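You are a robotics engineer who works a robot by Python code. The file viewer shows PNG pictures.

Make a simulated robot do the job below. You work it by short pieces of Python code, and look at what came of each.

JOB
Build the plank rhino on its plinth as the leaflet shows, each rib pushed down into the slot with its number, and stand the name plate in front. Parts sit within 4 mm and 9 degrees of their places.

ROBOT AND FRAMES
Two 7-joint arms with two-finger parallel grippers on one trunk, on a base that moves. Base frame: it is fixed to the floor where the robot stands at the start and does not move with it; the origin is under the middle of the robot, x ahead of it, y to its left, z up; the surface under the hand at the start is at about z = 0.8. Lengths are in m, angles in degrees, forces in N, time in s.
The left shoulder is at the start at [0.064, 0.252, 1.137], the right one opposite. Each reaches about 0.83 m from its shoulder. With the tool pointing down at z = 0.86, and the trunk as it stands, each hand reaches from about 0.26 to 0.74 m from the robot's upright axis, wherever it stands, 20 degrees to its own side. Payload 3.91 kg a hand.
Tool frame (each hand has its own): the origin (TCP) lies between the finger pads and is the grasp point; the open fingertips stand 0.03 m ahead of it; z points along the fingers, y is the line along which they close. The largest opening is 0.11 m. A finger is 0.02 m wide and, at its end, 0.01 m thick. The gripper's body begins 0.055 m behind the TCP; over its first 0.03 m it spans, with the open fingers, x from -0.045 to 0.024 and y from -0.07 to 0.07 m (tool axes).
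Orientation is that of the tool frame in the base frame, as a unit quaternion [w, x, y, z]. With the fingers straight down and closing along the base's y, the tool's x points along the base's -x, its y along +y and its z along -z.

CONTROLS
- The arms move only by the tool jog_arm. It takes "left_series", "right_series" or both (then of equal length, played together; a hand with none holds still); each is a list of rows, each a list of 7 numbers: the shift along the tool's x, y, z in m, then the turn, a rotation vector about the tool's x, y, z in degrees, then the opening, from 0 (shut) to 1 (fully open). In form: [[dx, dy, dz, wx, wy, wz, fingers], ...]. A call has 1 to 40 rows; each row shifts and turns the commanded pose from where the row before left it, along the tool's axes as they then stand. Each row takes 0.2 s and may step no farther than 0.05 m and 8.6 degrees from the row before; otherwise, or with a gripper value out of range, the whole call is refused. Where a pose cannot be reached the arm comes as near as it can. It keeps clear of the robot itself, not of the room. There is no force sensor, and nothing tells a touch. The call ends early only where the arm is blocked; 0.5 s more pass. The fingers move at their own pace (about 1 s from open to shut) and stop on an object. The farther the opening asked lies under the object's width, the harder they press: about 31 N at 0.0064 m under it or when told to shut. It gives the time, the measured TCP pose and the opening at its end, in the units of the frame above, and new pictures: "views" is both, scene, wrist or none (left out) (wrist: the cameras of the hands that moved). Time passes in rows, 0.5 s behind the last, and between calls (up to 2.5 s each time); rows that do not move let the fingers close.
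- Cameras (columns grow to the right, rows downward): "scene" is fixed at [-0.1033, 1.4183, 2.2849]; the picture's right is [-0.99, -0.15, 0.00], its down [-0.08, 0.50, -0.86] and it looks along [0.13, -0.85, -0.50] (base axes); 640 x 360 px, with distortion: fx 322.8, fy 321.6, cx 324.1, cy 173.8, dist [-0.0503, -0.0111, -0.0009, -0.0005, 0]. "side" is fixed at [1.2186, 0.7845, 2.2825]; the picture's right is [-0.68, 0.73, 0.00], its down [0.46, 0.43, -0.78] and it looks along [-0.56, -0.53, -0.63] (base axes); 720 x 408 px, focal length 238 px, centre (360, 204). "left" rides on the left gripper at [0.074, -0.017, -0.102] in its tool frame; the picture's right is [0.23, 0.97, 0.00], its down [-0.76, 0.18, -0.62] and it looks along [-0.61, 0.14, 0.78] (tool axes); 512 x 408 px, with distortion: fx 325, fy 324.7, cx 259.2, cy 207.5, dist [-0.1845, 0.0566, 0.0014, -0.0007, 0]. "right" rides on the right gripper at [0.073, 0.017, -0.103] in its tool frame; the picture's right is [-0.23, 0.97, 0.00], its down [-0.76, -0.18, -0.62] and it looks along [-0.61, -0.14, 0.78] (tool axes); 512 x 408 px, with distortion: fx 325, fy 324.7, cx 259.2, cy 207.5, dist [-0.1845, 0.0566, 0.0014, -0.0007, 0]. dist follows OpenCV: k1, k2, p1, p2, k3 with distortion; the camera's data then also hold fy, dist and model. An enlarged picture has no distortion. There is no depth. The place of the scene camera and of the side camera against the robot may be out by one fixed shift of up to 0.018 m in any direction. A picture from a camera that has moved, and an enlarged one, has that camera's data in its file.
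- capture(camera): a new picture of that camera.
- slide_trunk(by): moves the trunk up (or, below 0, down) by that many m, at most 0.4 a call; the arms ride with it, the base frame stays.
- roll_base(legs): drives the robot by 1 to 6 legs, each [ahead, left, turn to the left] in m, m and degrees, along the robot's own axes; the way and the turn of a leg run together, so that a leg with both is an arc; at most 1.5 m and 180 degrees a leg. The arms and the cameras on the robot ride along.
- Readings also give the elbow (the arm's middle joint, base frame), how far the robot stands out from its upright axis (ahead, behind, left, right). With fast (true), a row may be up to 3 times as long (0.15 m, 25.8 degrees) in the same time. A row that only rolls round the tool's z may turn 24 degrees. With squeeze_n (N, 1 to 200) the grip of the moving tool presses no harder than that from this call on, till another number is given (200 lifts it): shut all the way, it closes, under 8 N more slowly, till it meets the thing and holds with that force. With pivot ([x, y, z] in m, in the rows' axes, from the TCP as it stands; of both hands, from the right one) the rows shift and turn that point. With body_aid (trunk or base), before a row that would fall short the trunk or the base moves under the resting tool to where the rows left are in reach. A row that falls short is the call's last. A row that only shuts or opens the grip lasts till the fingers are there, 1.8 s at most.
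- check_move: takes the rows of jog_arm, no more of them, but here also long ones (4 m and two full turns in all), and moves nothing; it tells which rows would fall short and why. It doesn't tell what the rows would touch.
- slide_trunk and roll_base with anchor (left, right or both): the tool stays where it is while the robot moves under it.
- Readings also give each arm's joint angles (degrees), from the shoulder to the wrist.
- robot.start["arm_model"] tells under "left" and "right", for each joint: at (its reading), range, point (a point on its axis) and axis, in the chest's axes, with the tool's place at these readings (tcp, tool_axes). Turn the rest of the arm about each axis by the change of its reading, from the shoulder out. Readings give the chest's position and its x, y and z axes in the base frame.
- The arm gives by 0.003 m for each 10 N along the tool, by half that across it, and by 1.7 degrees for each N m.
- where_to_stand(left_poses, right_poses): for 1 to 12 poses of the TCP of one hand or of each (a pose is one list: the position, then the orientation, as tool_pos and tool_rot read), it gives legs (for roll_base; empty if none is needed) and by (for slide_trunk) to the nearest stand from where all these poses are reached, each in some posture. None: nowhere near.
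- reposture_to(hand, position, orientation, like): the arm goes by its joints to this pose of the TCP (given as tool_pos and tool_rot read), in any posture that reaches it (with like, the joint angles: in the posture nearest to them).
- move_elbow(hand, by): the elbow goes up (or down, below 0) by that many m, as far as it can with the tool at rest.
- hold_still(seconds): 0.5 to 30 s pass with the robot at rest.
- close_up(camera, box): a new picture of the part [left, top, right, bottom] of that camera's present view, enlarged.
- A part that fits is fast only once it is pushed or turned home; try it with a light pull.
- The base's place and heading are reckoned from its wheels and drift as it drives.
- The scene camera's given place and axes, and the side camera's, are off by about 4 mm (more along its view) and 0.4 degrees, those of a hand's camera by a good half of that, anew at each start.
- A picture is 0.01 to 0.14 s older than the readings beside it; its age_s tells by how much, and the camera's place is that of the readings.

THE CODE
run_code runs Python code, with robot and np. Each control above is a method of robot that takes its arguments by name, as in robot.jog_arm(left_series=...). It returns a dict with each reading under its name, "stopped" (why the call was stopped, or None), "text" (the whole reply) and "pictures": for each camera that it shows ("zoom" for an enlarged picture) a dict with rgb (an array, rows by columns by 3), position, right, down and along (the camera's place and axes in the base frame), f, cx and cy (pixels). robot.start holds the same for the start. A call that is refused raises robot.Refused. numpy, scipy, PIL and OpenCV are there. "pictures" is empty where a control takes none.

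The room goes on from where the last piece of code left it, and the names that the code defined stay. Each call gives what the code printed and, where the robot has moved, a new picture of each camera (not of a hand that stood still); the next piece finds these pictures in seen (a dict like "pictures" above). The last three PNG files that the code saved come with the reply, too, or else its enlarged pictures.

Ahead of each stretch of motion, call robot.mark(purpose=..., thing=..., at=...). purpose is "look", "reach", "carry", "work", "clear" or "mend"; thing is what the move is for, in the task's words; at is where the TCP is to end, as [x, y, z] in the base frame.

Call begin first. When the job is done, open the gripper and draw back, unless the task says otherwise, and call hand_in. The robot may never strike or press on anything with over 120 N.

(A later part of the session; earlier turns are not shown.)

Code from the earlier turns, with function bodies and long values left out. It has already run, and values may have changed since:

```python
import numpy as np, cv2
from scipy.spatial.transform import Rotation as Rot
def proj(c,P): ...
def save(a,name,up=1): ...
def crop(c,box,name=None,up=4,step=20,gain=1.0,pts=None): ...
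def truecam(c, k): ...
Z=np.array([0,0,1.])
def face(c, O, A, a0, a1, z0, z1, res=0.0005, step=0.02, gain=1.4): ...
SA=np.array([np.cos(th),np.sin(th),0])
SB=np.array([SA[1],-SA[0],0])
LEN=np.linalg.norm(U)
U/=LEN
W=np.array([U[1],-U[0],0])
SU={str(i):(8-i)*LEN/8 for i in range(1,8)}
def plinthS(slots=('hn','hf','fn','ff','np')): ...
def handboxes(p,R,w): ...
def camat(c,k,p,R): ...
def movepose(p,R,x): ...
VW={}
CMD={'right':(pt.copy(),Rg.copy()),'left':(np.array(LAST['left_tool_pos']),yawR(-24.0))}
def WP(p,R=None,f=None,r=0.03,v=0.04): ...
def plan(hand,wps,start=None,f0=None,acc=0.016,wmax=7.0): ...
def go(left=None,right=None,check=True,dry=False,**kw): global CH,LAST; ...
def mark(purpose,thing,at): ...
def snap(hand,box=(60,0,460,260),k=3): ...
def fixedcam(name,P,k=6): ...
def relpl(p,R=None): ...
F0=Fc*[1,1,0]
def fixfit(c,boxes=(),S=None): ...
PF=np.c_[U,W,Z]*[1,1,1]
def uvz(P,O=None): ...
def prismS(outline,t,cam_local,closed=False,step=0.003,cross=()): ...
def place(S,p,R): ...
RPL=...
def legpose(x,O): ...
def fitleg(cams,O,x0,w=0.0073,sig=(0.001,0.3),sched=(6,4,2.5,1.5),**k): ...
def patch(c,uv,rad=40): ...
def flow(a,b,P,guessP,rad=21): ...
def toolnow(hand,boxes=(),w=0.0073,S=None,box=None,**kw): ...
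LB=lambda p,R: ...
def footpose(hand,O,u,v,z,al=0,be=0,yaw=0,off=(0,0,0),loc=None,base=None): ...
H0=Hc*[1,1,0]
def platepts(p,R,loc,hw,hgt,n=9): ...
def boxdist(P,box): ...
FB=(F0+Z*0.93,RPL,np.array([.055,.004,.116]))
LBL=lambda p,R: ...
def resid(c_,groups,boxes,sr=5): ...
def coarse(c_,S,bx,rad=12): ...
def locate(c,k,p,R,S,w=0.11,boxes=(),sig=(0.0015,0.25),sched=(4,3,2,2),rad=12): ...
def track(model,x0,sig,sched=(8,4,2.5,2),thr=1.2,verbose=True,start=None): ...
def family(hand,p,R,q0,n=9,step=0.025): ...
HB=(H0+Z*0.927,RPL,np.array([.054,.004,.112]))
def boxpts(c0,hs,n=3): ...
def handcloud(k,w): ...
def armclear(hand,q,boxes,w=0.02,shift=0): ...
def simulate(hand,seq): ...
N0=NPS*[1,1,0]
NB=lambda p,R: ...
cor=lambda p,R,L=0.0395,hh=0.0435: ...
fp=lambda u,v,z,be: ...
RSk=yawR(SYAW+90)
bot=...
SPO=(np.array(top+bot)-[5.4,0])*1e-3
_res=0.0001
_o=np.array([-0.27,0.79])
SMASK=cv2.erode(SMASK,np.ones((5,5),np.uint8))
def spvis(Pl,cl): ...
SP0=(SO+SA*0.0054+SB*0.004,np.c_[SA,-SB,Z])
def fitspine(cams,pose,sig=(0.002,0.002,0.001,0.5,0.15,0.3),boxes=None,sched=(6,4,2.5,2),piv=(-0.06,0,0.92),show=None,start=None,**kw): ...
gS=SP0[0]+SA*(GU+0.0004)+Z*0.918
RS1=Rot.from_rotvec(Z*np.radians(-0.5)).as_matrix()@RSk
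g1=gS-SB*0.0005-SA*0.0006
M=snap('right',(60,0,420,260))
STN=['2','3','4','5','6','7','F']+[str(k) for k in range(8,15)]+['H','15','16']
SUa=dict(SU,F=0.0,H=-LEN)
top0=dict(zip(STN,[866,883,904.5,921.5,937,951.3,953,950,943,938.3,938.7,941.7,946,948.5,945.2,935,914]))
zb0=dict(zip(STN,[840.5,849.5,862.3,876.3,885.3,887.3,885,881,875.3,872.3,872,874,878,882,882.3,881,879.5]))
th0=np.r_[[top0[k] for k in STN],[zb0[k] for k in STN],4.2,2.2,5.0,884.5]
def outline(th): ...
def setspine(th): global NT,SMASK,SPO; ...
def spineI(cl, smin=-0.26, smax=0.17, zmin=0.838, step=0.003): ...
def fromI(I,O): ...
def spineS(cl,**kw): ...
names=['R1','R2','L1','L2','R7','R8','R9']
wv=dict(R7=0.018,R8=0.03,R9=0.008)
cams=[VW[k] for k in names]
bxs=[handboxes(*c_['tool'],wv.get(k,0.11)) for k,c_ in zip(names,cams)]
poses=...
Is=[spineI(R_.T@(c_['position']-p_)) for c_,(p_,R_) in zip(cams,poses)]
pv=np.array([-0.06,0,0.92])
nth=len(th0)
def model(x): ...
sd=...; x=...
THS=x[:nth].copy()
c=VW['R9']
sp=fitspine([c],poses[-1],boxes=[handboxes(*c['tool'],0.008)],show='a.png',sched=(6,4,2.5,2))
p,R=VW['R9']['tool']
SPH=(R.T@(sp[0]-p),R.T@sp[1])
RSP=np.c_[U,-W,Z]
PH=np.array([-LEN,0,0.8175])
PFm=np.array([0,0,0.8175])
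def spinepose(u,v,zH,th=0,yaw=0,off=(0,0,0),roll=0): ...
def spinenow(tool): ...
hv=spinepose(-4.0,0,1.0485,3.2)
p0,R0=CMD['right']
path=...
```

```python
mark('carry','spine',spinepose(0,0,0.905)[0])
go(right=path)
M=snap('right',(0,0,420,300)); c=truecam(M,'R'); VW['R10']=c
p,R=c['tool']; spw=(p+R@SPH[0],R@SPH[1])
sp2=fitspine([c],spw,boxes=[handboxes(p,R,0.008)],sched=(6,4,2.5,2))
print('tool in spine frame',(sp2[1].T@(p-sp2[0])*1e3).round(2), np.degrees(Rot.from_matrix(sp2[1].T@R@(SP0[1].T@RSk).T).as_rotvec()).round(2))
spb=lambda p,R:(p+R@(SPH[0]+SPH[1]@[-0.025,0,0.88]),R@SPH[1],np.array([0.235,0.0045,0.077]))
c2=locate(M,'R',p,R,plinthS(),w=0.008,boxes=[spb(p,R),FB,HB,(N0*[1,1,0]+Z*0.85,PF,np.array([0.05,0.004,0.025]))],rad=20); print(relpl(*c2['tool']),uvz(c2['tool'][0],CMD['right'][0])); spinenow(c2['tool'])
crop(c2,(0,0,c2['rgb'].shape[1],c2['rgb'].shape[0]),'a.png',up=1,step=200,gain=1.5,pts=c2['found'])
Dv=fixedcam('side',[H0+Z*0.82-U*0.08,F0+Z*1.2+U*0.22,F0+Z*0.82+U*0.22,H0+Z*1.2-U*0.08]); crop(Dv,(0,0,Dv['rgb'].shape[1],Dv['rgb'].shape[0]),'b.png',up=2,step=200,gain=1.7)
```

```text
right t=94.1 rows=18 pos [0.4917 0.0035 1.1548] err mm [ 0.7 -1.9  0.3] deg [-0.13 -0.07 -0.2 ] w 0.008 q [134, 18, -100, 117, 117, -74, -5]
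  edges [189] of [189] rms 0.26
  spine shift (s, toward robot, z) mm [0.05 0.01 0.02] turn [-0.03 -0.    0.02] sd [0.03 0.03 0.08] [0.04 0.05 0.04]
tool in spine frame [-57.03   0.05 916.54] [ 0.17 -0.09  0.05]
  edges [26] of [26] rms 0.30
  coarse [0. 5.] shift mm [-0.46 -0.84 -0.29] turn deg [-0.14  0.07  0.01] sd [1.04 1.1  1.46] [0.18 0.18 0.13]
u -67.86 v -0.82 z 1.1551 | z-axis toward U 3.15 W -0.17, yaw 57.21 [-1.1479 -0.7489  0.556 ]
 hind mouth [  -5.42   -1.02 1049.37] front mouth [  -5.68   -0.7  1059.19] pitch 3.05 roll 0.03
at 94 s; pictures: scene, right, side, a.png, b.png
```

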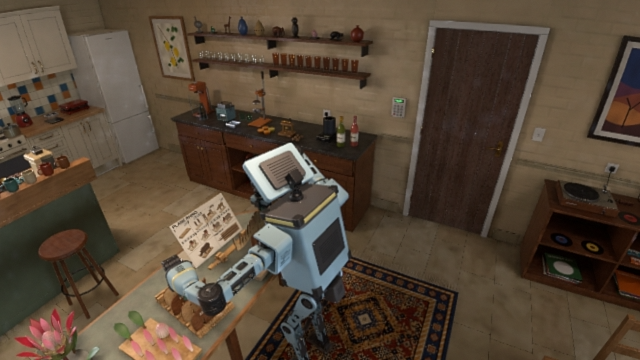

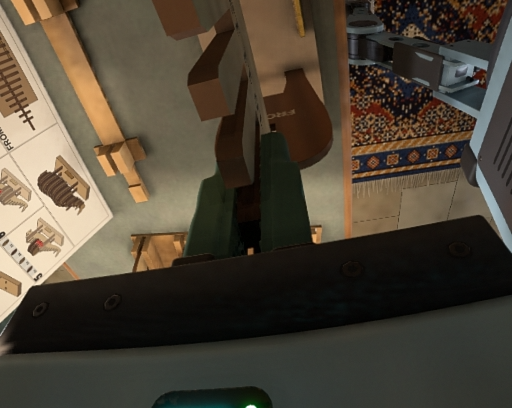

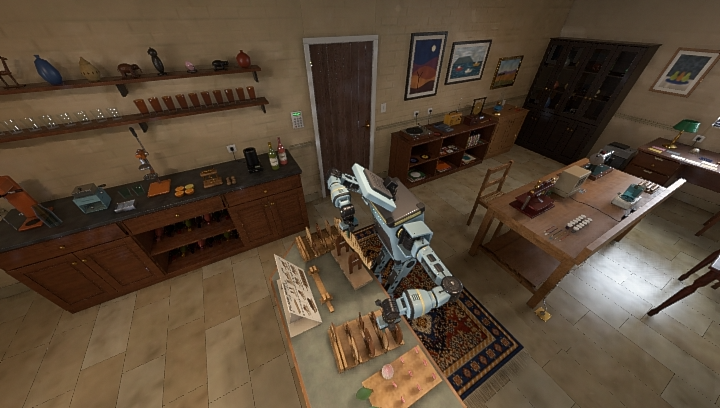

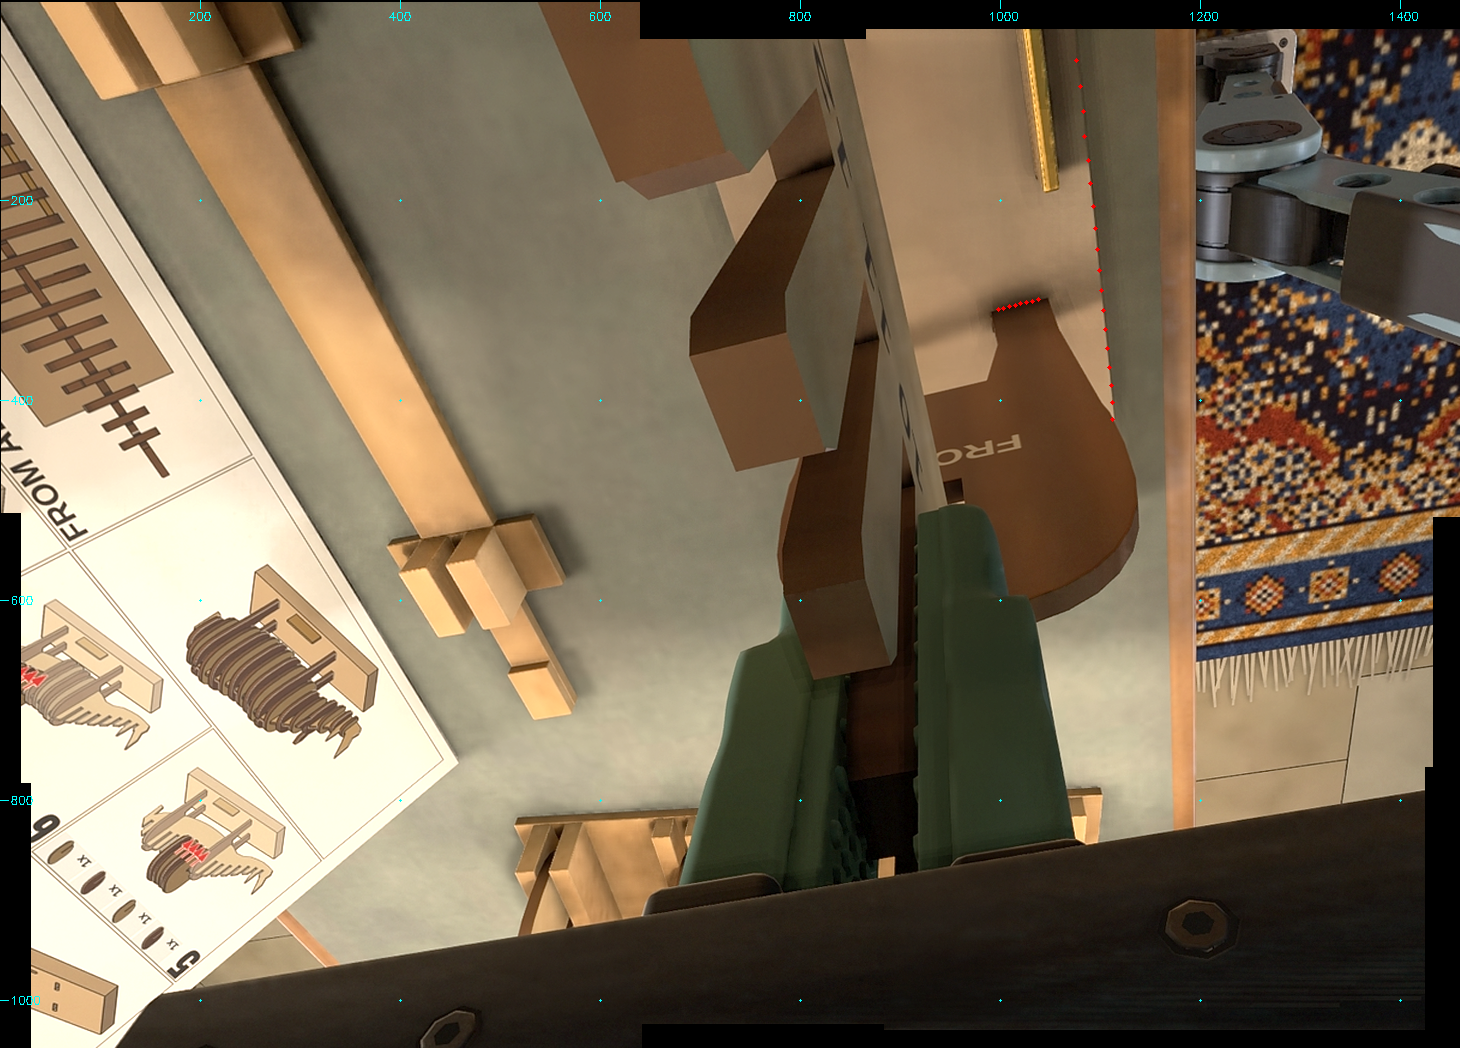

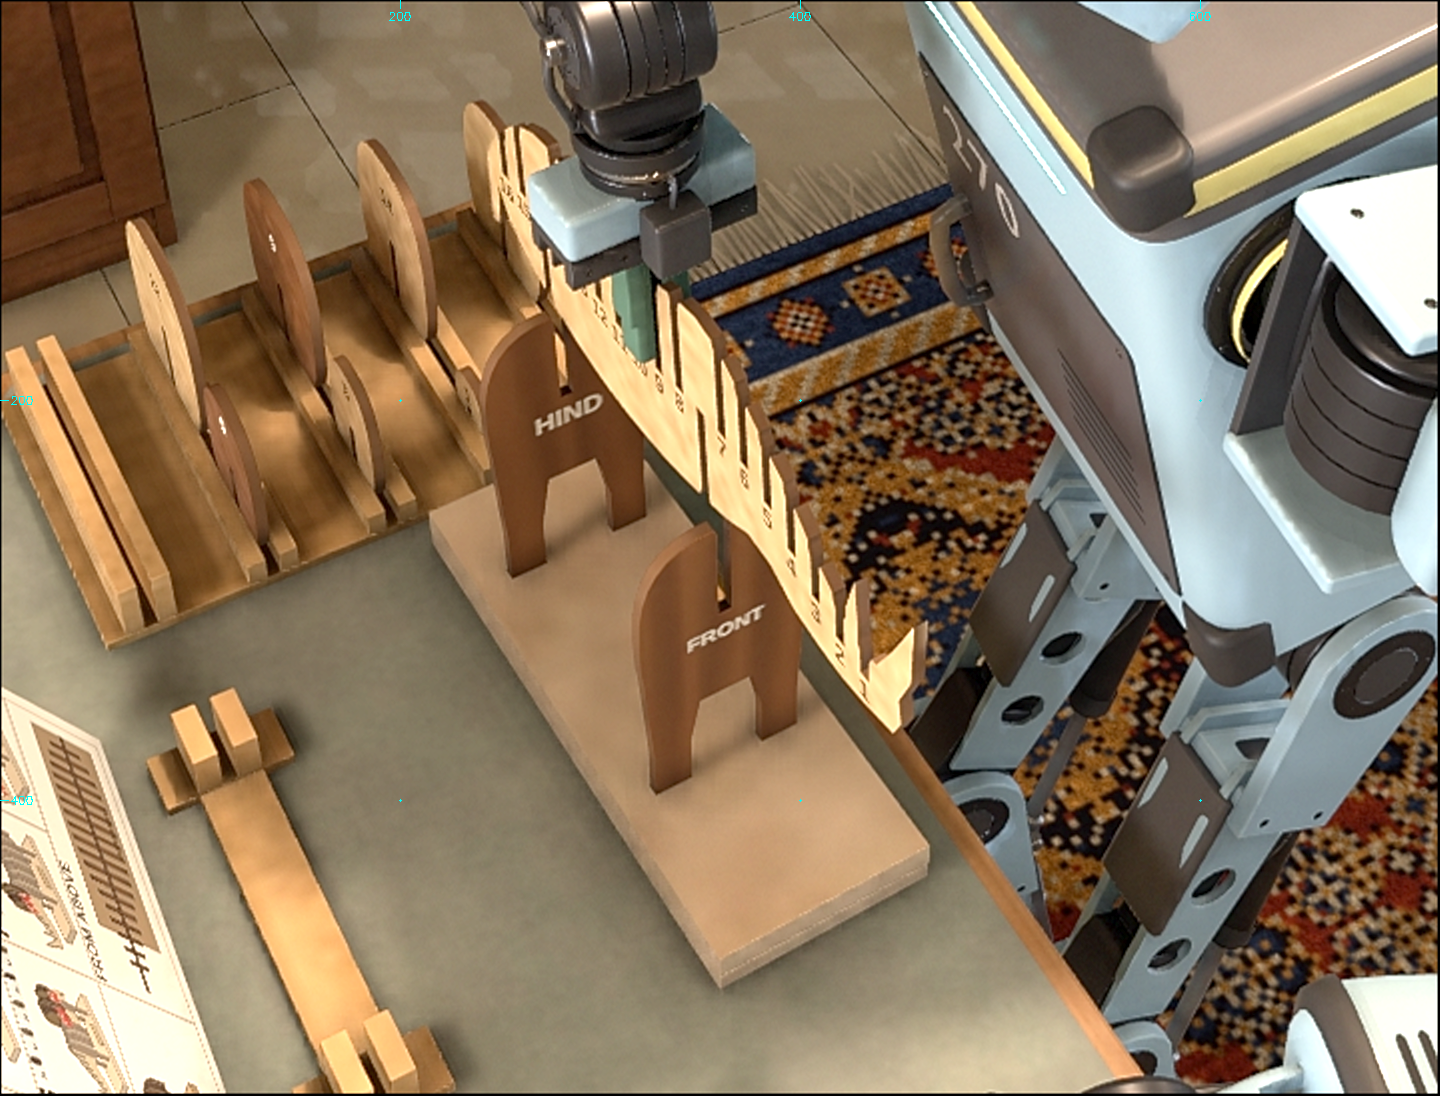

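```python
p,R=c2['tool']
hb=[(p+R@[0,0,-0.10],R,np.array([0.05,0.075,0.046])),(p+R@[0,0,-0.012],R,np.array([0.011,0.02,0.043]))]
Dv=fixfit(Dv,[FB,HB,spb(p,R)]+hb)
xF,_,_=fitleg([Dv],F0,np.r_[0,0,0.8145,0,0,0],sig=(0.0003,0.8))
xH,_,_=fitleg([Dv],H0,np.r_[0,0,0.8145,0,np.radians(1.9),0],sig=(0.0003,0.8))
spw=(p+R@SPH[0],R@SPH[1])
s3=fitspine([Dv],spw,sig=(0.002,0.002,0.0005,0.15,0.2,0.4),boxes=[hb],sched=(3,2,1.5),show='a.png')
print(uvz(s3[0]+s3[1]@PH,H0*[1,1,0]),uvz(s3[0]+s3[1]@PFm,F0*[1,1,0]))
a=face(c2,F0*[1,1,0]-U*0.004,-W,-0.07,0.07,0.82,1.06,res=0.00025,step=0.01,gain=2.2)
b=face(VW['R7'],F0*[1,1,0]-U*0.004,-W,-0.07,0.07,0.82,1.06,res=0.00025,step=0.01,gain=2.2)
d=face(Dv,F0*[1,1,0]+U*0.004,-W,-0.07,0.07,0.82,1.06,res=0.00025,step=0.01,gain=1.8)
save(np.hstack([a,b,d]),'b.png')
```

```text
  edges [120] of [123] rms 0.22
  picture shift [-0.0986  0.2478] [0.1599 0.1438]
  edges [90] of [120] rms 0.44
  leg foot u,v,z [  0.22  -0.17 814.43] turn about U,W,Z [-0.1  -0.15 -0.07] sd [0.26 0.24 0.29] [0.52 0.73 0.41]
  edges [86] of [120] rms 0.49
  leg foot u,v,z [  0.01   0.06 814.47] turn about U,W,Z [-0.54  1.62  0.28] sd [0.29 0.24 0.3 ] [0.55 0.75 0.53]
  edges [445] of [452] rms 0.28
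  spine shift (s, toward robot, z) mm [-2.12 -0.98  0.22] turn [ 0.08 -0.05  0.1 ] sd [0.51 0.28 0.48] [0.11 0.17 0.08]
[  -7.4507    0.0365 1049.3589] [  -7.7219    0.0362 1059.3581]
at 94 s; pictures: a.png, b.png
```

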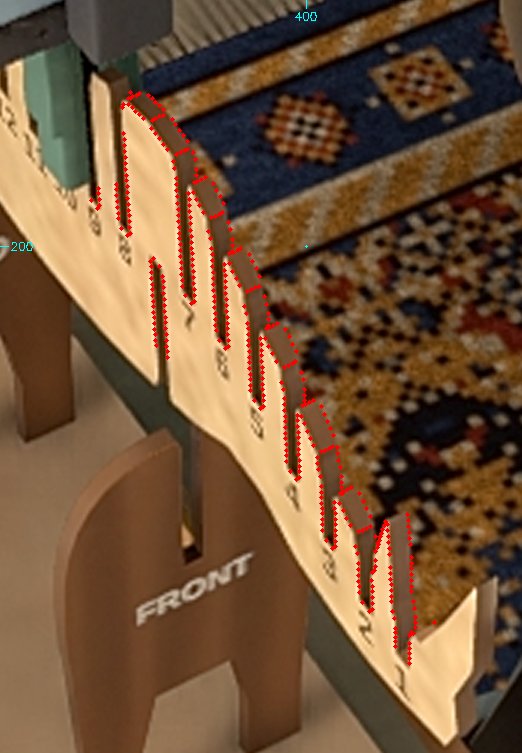

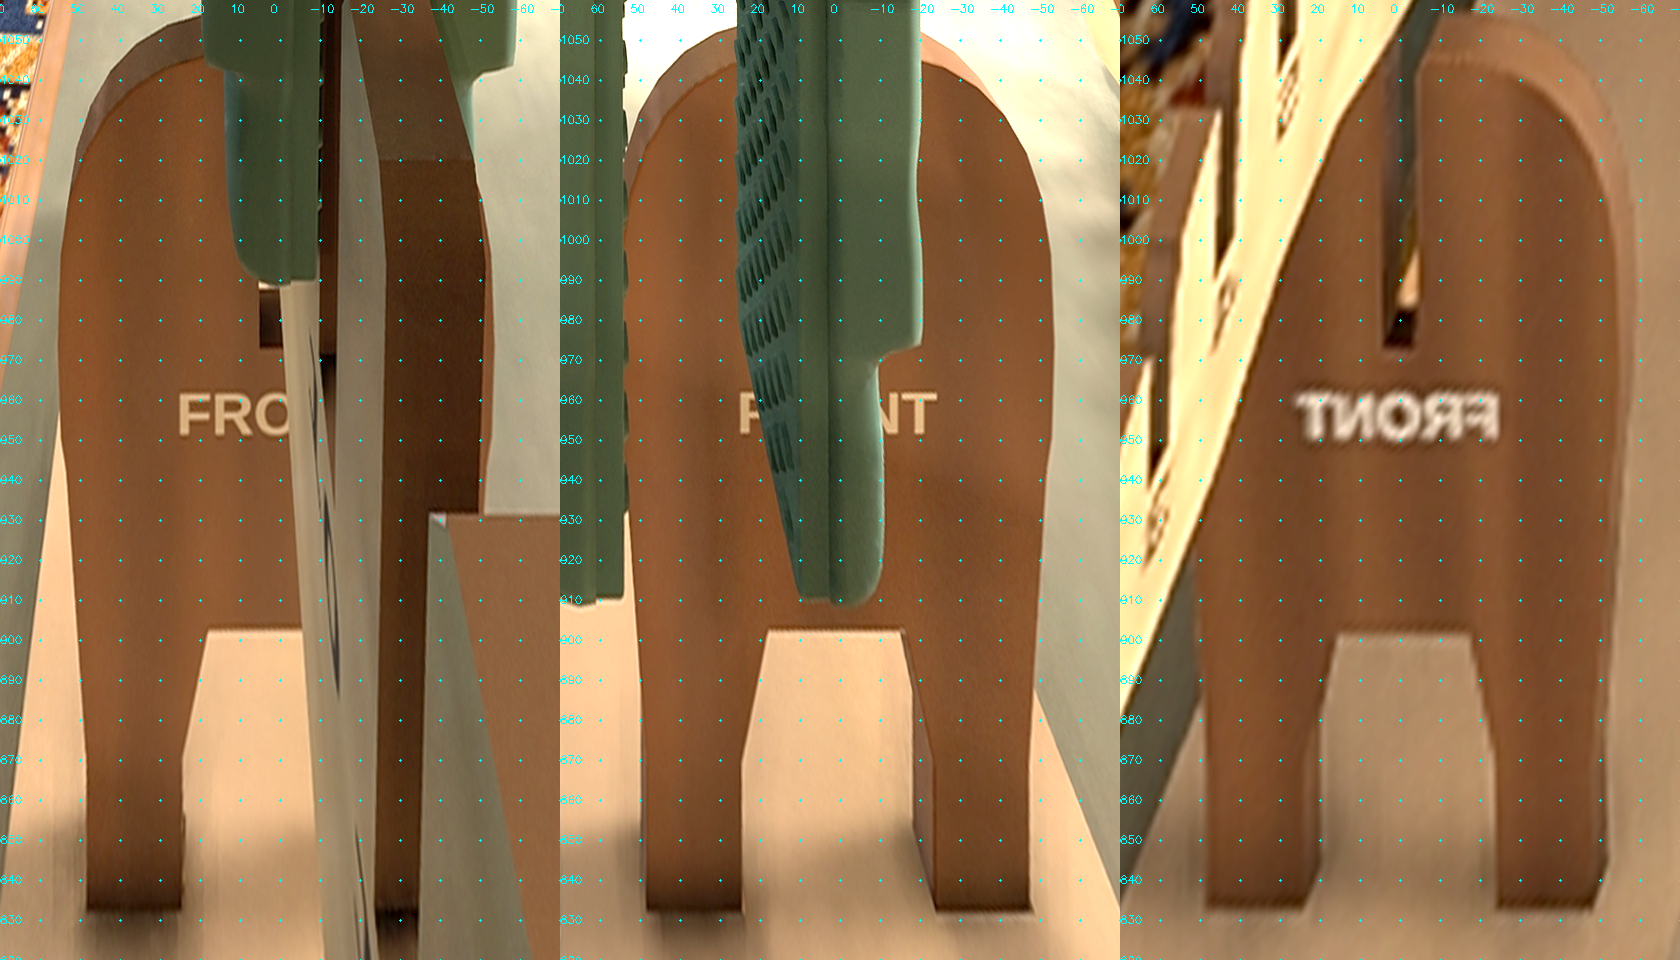

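```python
o=(-1.5,0,0.7)
t=spinepose(-4.0,0,0.979,3.2,off=o); t1=spinepose(-4.0,0,1.028,3.2,off=o)
go(right=plan('right',[WP(t1[0],t1[1],v=0.008,r=0.002),WP(t[0],t[1],v=0.015)]))
LEGO=lambda top_,zb:None
def legS2(cl,zb,wide):
    # straight, known edges of a standing leg (local z from the foot)
    S=[prismS([(a,0.05),(a,0.019),(b,0.019),(b,0.05)],0.008,cl) for a,b in((-0.048,-0.0242),(0.0242,0.048))]
    S=[s[s[:,2]>0.021] for s in S]
    S.append(prismS([(0.00425,zb+0.06),(0.00425,zb),(-0.00425,zb),(-0.00425,zb+0.06)],0.008,cl,step=0.002))
    S.append(prismS([(-0.0175,0.0882),(0.0175,0.0882)],0.008,cl))
    return np.vstack(S)
M=snap('right',(0,0,420,300)); c=truecam(M,'R'); VW['R11']=c; p,R=c['tool']; print('reading',relpl(p,R)); spinenow((p,R))
sp2=fitspine([c],(p+R@SPH[0],R@SPH[1]),boxes=[handboxes(p,R,0.008)],sched=(6,4,2.5,2))
crop(c,(0,0,c['rgb'].shape[1],c['rgb'].shape[0]),'a.png',up=1,step=200,gain=1.8)
Dv=fixedcam('side',[H0+Z*0.82-U*0.08,F0+Z*1.15+U*0.22,F0+Z*0.82+U*0.22,H0+Z*1.15-U*0.08]); crop(Dv,(200,80,520,460),'b.png',up=3,step=200,gain=1.7)
```

```text
right t=95.9 rows=7 pos [0.4915 0.0048 1.0834] err mm [ 0.1 -2.  -0.9] deg [-0.13 -0.07 -0.2 ] w 0.008 q [129, 16, -108, 120, 108, -66, -1]
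reading u -65.28 v 0.19 z 1.0837 | z-axis toward U 3.16 W -0.12, yaw 57.21
 hind mouth [ -2.81  -0.24 977.93] front mouth [ -3.08   0.52 987.8 ] pitch 3.06 roll -0.02
  edges [187] of [189] rms 0.25
  spine shift (s, toward robot, z) mm [0.05 0.01 0.01] turn [-0.03  0.    0.02] sd [0.03 0.03 0.08] [0.04 0.05 0.04]
at 96 s; pictures: scene, right, side, a.png, b.png
```

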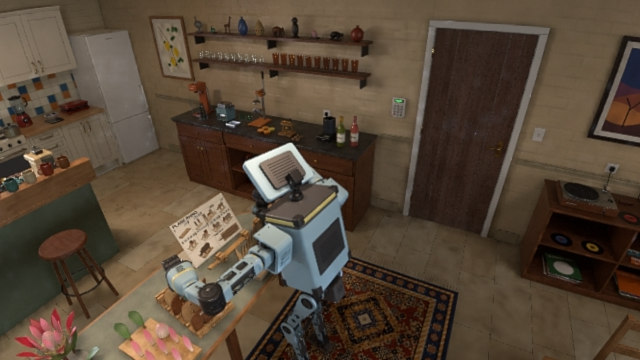

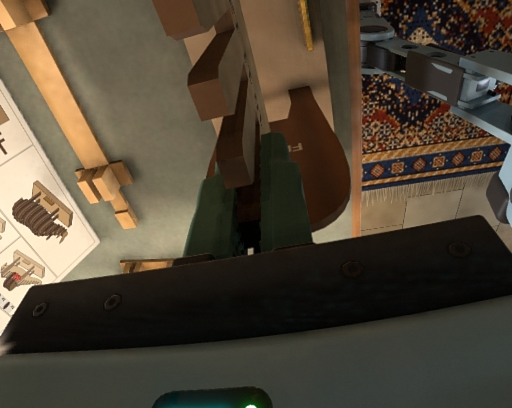

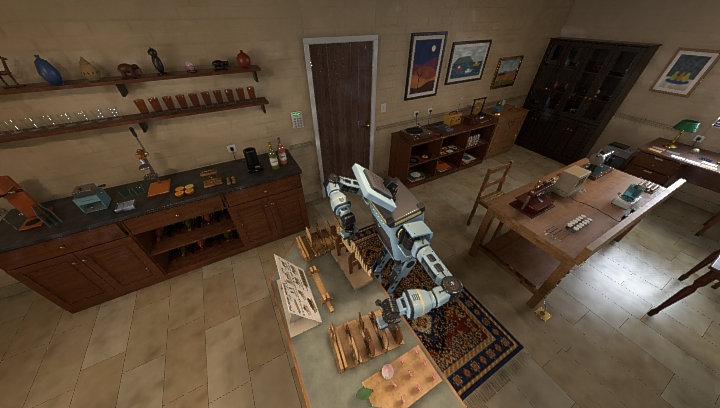

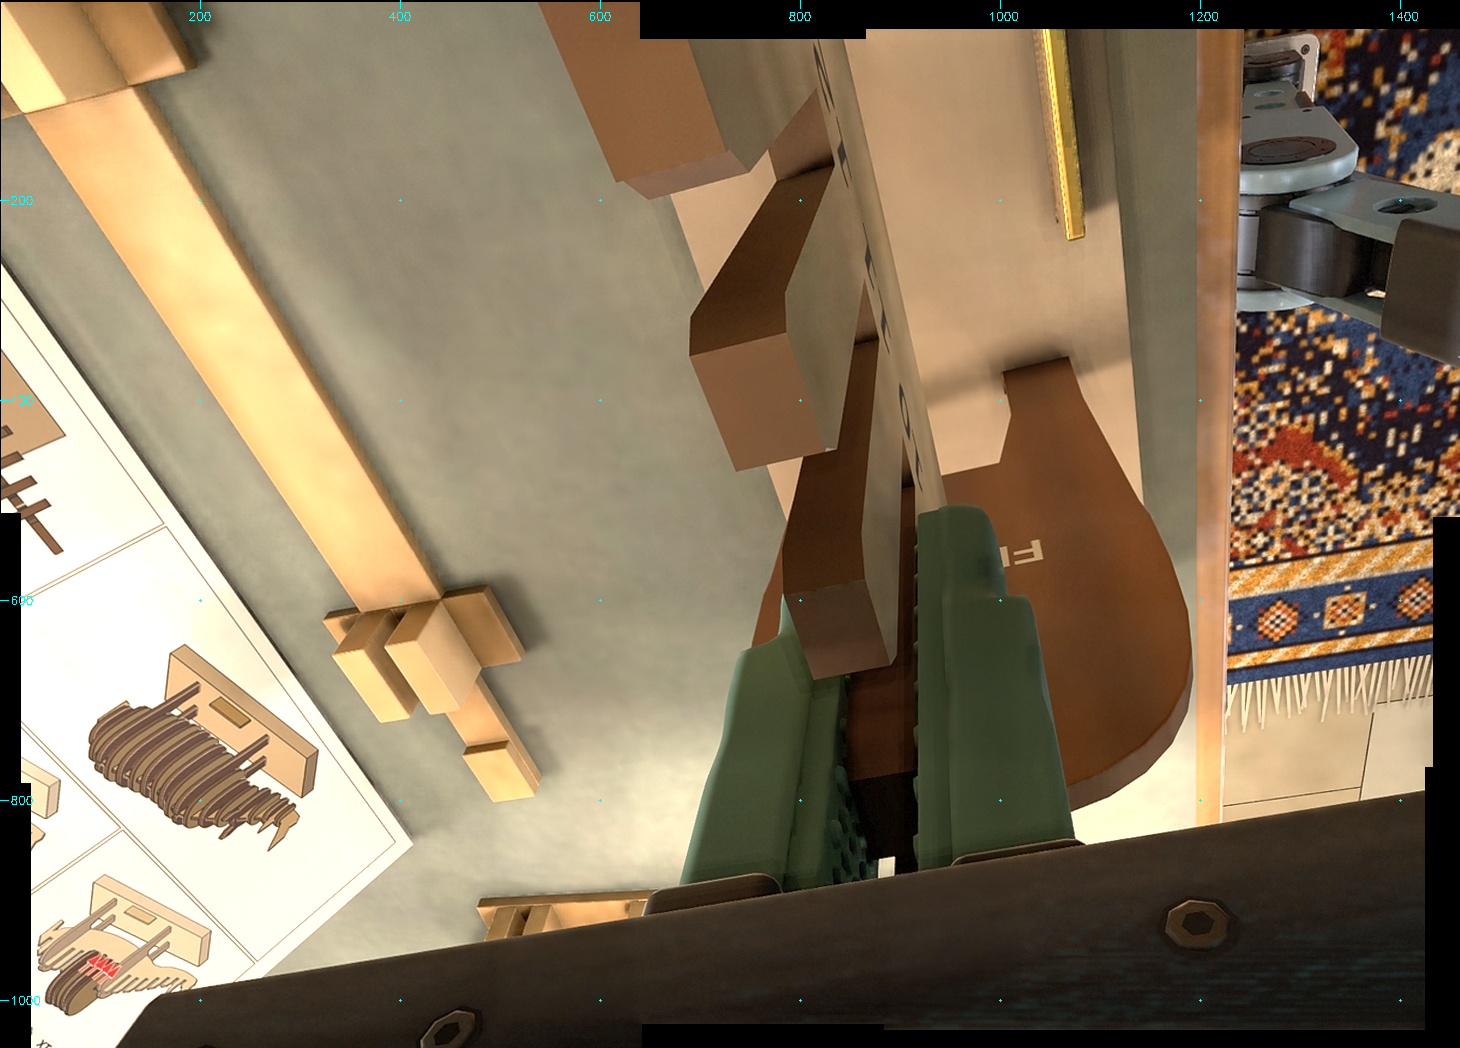

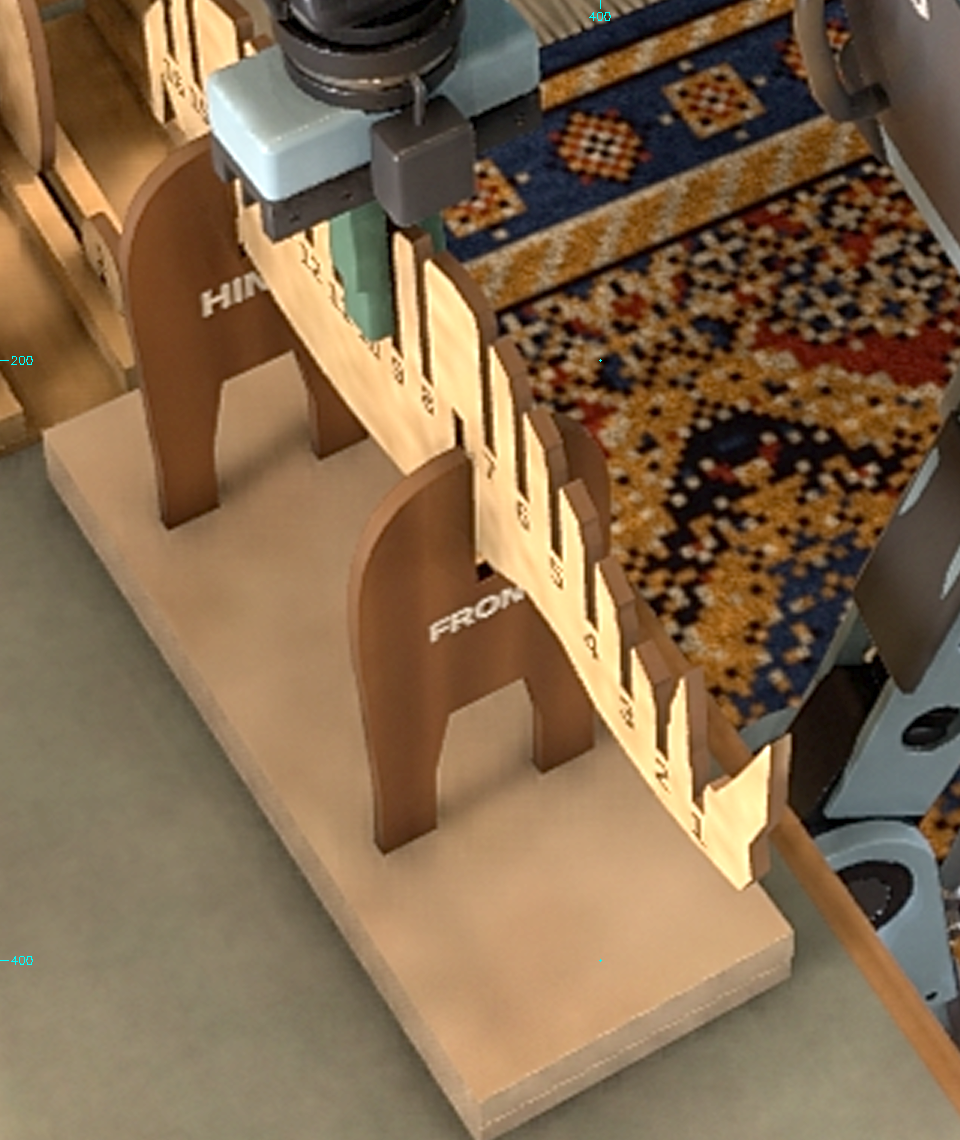

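```python
def legbox(p,R): return [(p+R@[0,0,0.123],R,np.array([0.049,0.0038,0.033]))]+[(p+R@[s*0.0361,0,0.05],R,np.array([0.011,0.0036,0.05])) for s in(-1,1)]+[(p+R@[s*0.028,0,0.185],R,np.array([0.0232,0.0038,0.035])) for s in(-1,1)]
def lp(O,lean,u=0,v=0): return legpose(np.r_[u,v,0.8145,0,-np.radians(lean),0],O*[1,1,0])
print(lp(F0,2)[1][:,2]@U)
def jointspine(c,Dv,lean0=(0,-1.8),show=True):
    p0,R0=c['tool']; Ss=spineS(SPH[1].T@(R0.T@(Dv['position']-p0)-SPH[0]),zmin=0.825)
    LS={(i,j):legS2(RPL.T@(c_['position']-lp(O,0)[0]),zb,0) for i,c_ in enumerate((c,Dv)) for j,(O,zb) in enumerate(((F0,0.1585),(H0,0.1560)))}
    def model(x):
        p,R=movepose(p0,R0,x[:6]); L=[lp(F0,x[6],x[8],x[9]),lp(H0,x[7],x[10],x[11])]; ps,Rs=p+R@SPH[0],R@SPH[1]
        sb=[(ps+Rs@[-0.09,0,0.875],Rs,np.array([0.083,0.0038,0.066])),(ps+Rs@[0.1,0,0.838],Rs,np.array([0.094,0.0038,0.018])),(ps+Rs@[0.035,0,0.875],Rs,np.array([0.03,0.0038,0.055]))]
        lb=legbox(*L[0])+legbox(*L[1]); hb=[(p+R@[0,0,-0.10],R,np.array([0.035,0.075,0.046])),(p+R@[-0.03,0,-0.10],R,np.array([0.02,0.02,0.03])),(p+R@[0,0,-0.012],R,np.array([0.011,0.02,0.043]))]
        D2=dict(Dv,cx=Dv['cx']+x[12],cy=Dv['cy']+x[13]); nb=[(N0*[1,1,0]+Z*0.85,PF,np.array([0.05,0.004,0.025]))]
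        return [(camat(c,'R',p,R),np.vstack([plinthS(('fn','ff')),place(LS[0,0],*L[0])]),lb+nb+[spb(p,R)]+handboxes(p,R,0.008)),
                (D2,np.vstack([plinthS(()),place(LS[1,0],*L[0]),place(LS[1,1],*L[1])]),lb+sb+hb),(D2,place(Ss,ps,Rs),lb+hb)]
    x0=np.r_[np.zeros(6),lean0,np.zeros(6)]
    x,sd,D=track(model,x0,[0.0015]*3+[np.radians(0.2)]*3+[0.7,0.7]+[0.0002]*4+[1,1],(6,4,2.5,1.5))
    print('shift',(x[:3]@PF*1e3).round(2),'sd',(sd[:3]*1e3).round(2),'lean F,H',x[6:8].round(2),sd[6:8].round(2),'feet',(x[8:12]*1e3).round(2),x[12:].round(2))
    tl=movepose(p0,R0,x[:6]); spinenow(tl); print(' seen-cmd',uvz(tl[0],CMD['right'][0]).round(2))
    print(' leg slot bottoms u: F %.2f H %.2f'%(x[8]*1e3+158*np.radians(x[6]),x[10]*1e3+156*np.radians(x[7])))
    if show:
        Mo=model(x); crop(Dv,(200,80,520,460),'b.png',up=3,step=200,gain=1.7,pts=np.vstack([proj(Mo[i][0],Mo[i][1][D[i][0],:3]) for i in(1,2)]))
        crop(c,(700,0,1300,900),'a.png',up=1,step=200,gain=1.8,pts=proj(Mo[0][0],Mo[0][1][D[0][0],:3]))
    return tl,x
tl,x=jointspine(c,Dv)
```

```text
0.03489949670250096
  edges [62, 222, 483] of [71, 241, 493] rms 0.28
shift [-1.41 -0.23  2.45] sd [0.28 0.27 0.55] lean F,H [-0.16 -2.58] [0.13 0.53] feet [ 0.04 -0.17 -0.01 -0.15] [0.11 0.54]
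 hind mouth [ -4.15  -0.41 980.29] front mouth [ -4.42  -0.31 990.29] pitch 3.11 roll 0.21
 seen-cmd [-1.48  0.03  1.8 ]
 leg slot bottoms u: F -0.39 H -7.04
at 96 s; pictures: b.png, a.png
```

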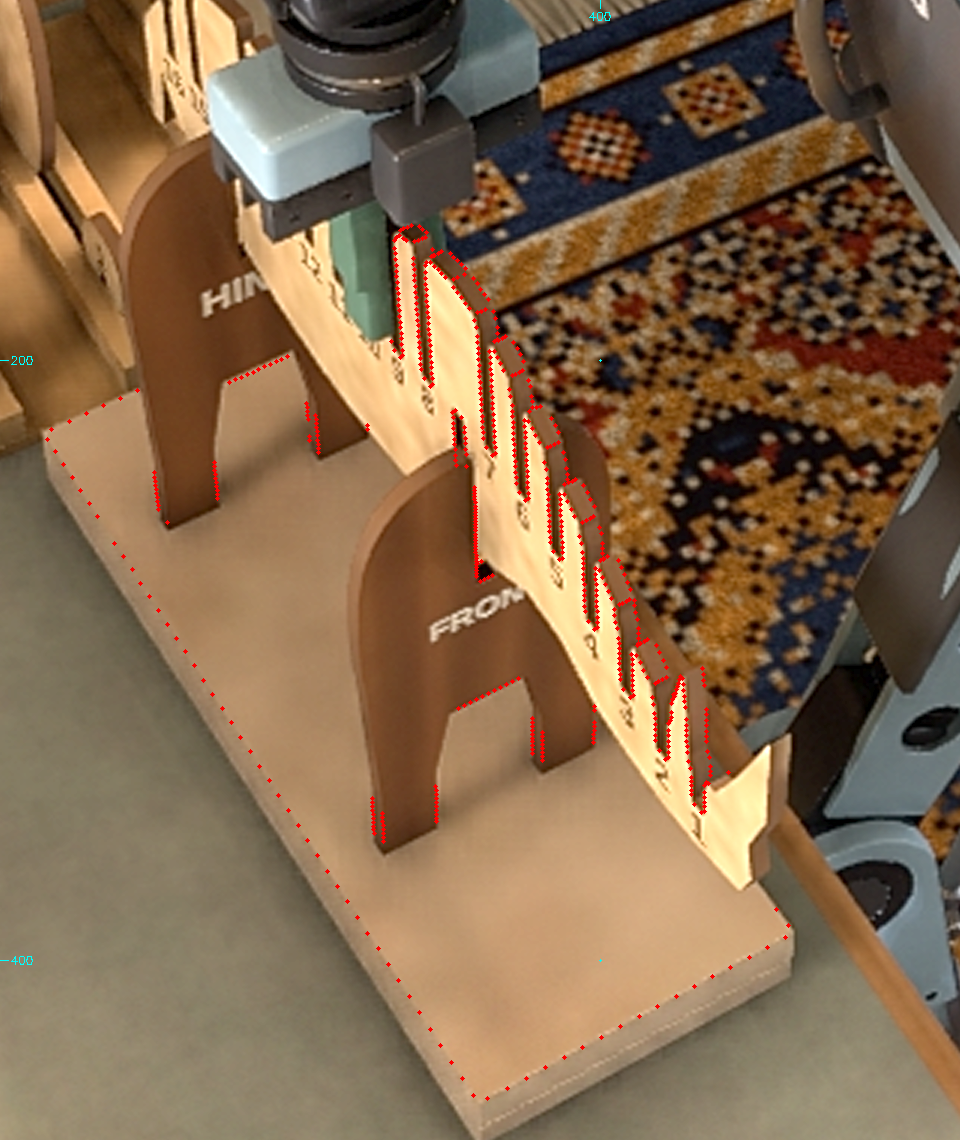

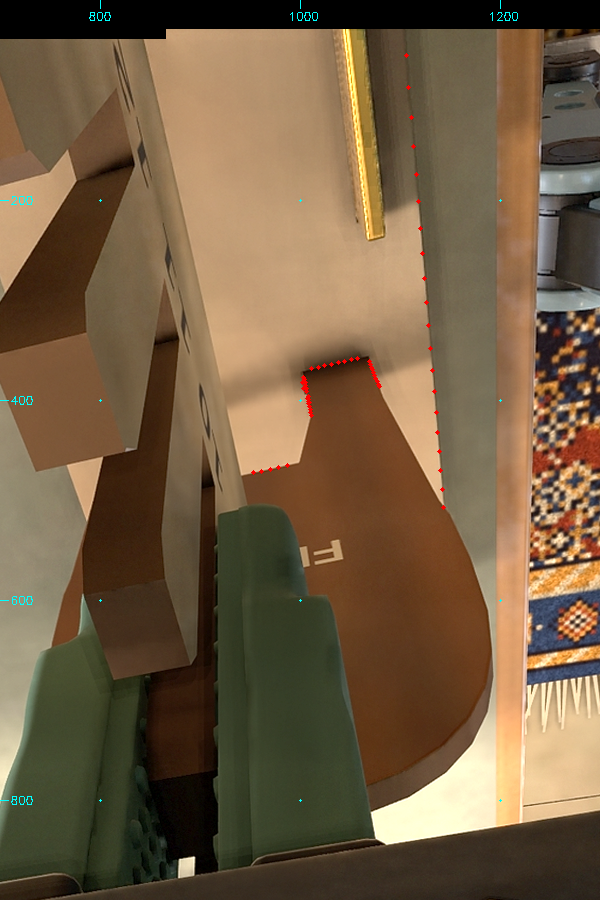

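```python
o=(-1.6,-0.2,1.6)
sp_=lambda u,z,th:spinepose(u,0,z,th,off=o)
seq=[sp_(-4.7,0.976,3.2),sp_(-4.8,0.972,3.2),sp_(-4.8,0.9685,3.2),sp_(-4.5,0.9655,3.2),sp_(-2.8,0.9648,3.2),sp_(-1.0,0.9645,3.2),sp_(0.1,0.964,3.1),sp_(0.1,0.9635,2.3),sp_(0.1,0.963,1.4),sp_(0.1,0.961,0.5),sp_(0,0.957,-0.1)]
mark('work','spine',spinepose(0,0,0.905)[0])
go(right=seq)
def spcheck():
    global c,Dv
    M=snap('right',(0,0,420,300)); c=truecam(M,'R'); p,R=c['tool']; print('reading',relpl(p,R)); spinenow((p,R))
    sp2=fitspine([c],(p+R@SPH[0],R@SPH[1]),boxes=[handboxes(p,R,0.008)],sched=(8,6,4,2.5,2),sig=(0.002,0.002,0.002,0.5,1,0.3))
    Dv=fixedcam('side',[H0+Z*0.82-U*0.08,F0+Z*1.15+U*0.22,F0+Z*0.82+U*0.22,H0+Z*1.15-U*0.08])
spcheck(); tl,x=jointspine(c,Dv,(0,0))
```

```text
right t=98.5 rows=11 pos [0.4939 0.0174 1.0533] err mm [-0.4  1.  -0.9] deg [ 0.15  0.   -0.11] w 0.008 q [126, 11, -110, 118, 105, -66, 1]
reading u -53.64 v 0.51 z 1.0542 | z-axis toward U 0.12 W -0.34, yaw 57.30
 hind mouth [  3.39   0.02 955.04] front mouth [  3.39   0.34 955.11] pitch 0.02 roll 0.20
  edges [189] of [189] rms 0.26
  spine shift (s, toward robot, z) mm [ 0.06  0.01 -0.  ] turn [-0.04 -0.    0.03] sd [0.03 0.03 0.08] [0.04 0.05 0.04]
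  edges [61, 213, 525] of [67, 232, 529] rms 0.27
shift [-1.5   0.02  2.26] sd [0.22 0.2  0.39] lean F,H [ 0.4  -0.05] [0.14 0.58] feet [-0.02 -0.11  0.03 -0.14] [0.08 0.58]
 hind mouth [  1.49  -0.01 957.81] front mouth [  1.49  -0.13 957.15] pitch -0.21 roll 0.40
 seen-cmd [0.07 0.4  2.18]
 leg slot bottoms u: F 1.07 H -0.11
at 99 s; pictures: scene, right, side, b.png, a.png
```

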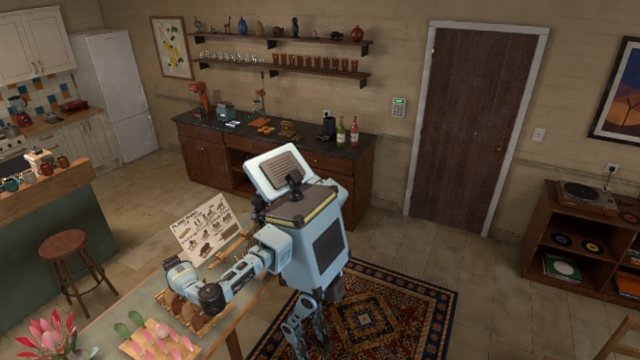

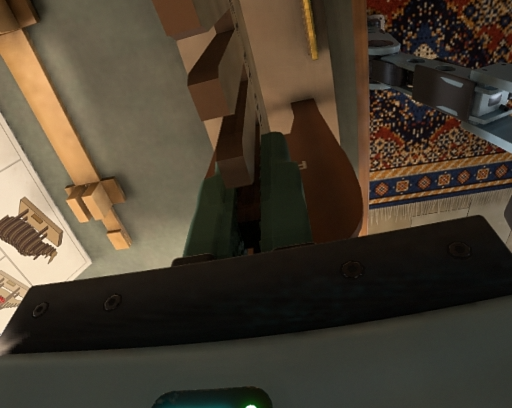

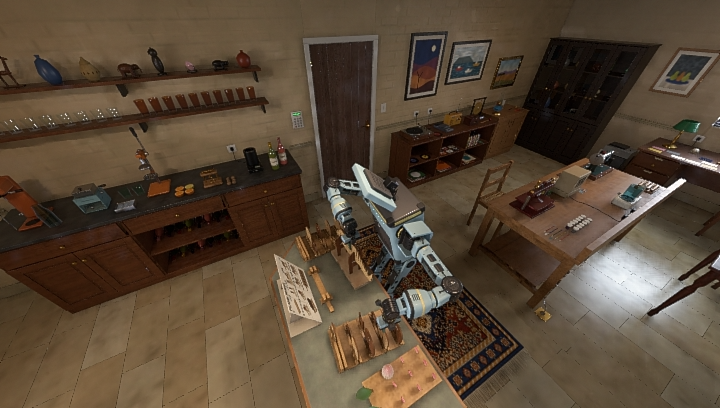

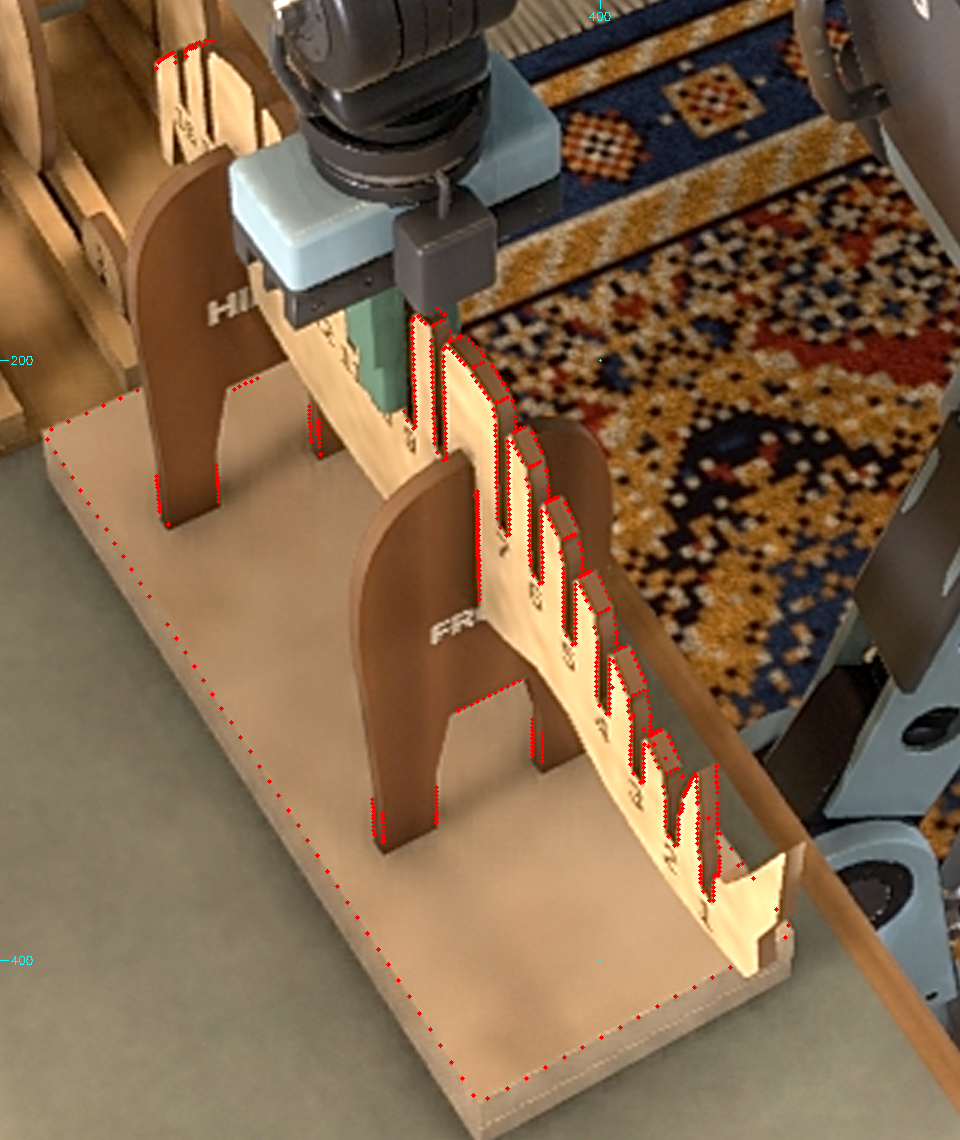

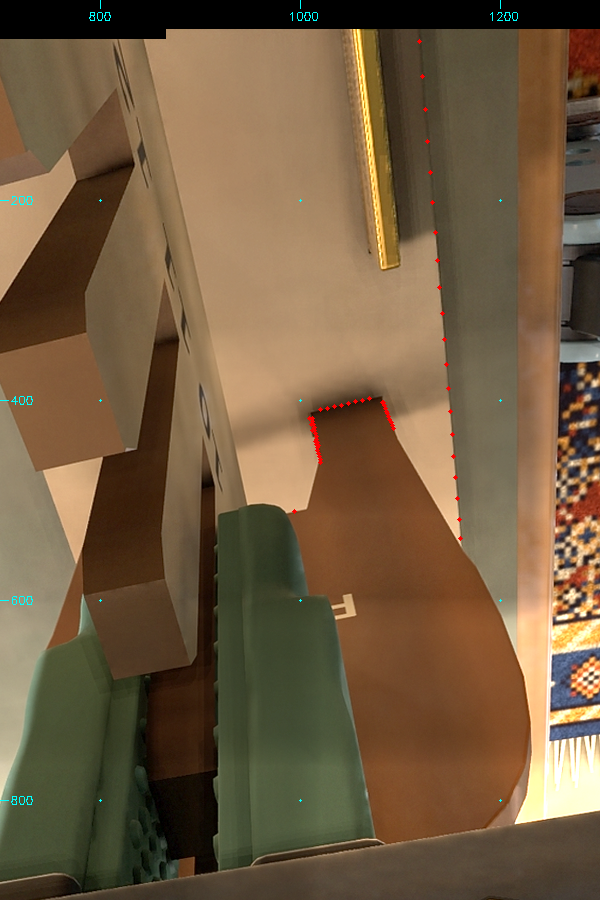

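```python
o=(-0.4,0.1,1.6)
t=sp_(0,0.909,-0.05); t2=sp_(0,0.9015,-0.05)
go(right=plan('right',[WP(t[0],t[1],v=0.014,r=0.001),WP(t2[0],t2[1],v=0.004)]))
spcheck(); tl,x=jointspine(c,Dv,(0,0))
```

```text
right t=100.3 rows=7 pos [0.4945 0.0154 1.0019] err mm [0.8 0.2 3. ] deg [ 0.1   0.02 -0.11] w 0.008 q [122, 8, -116, 117, 98, -61, 4]
reading u -56.07 v 0.40 z 1.0021 | z-axis toward U 0.10 W -0.09, yaw 57.30
 hind mouth [  0.91   0.49 903.03] front mouth [  0.91   0.58 903.03] pitch 0.00 roll -0.05
  edges [189] of [189] rms 0.26
  spine shift (s, toward robot, z) mm [ 0.06  0.01 -0.01] turn [-0.04  0.    0.04] sd [0.03 0.03 0.08] [0.04 0.06 0.04]
  edges [61, 197, 485] of [66, 214, 495] rms 0.28
shift [-0.24 -0.36  2.41] sd [0.2  0.19 0.39] lean F,H [-0.22  0.17] [0.14 0.64] feet [ 0.02 -0.2   0.02 -0.05] [0.1  0.52]
 hind mouth [  0.38  -0.29 905.82] front mouth [  0.38  -0.41 905.28] pitch -0.17 roll 0.28
 seen-cmd [0.18 0.21 5.66]
 leg slot bottoms u: F -0.59 H 0.49
at 100 s; pictures: scene, right, side, b.png, a.png
```

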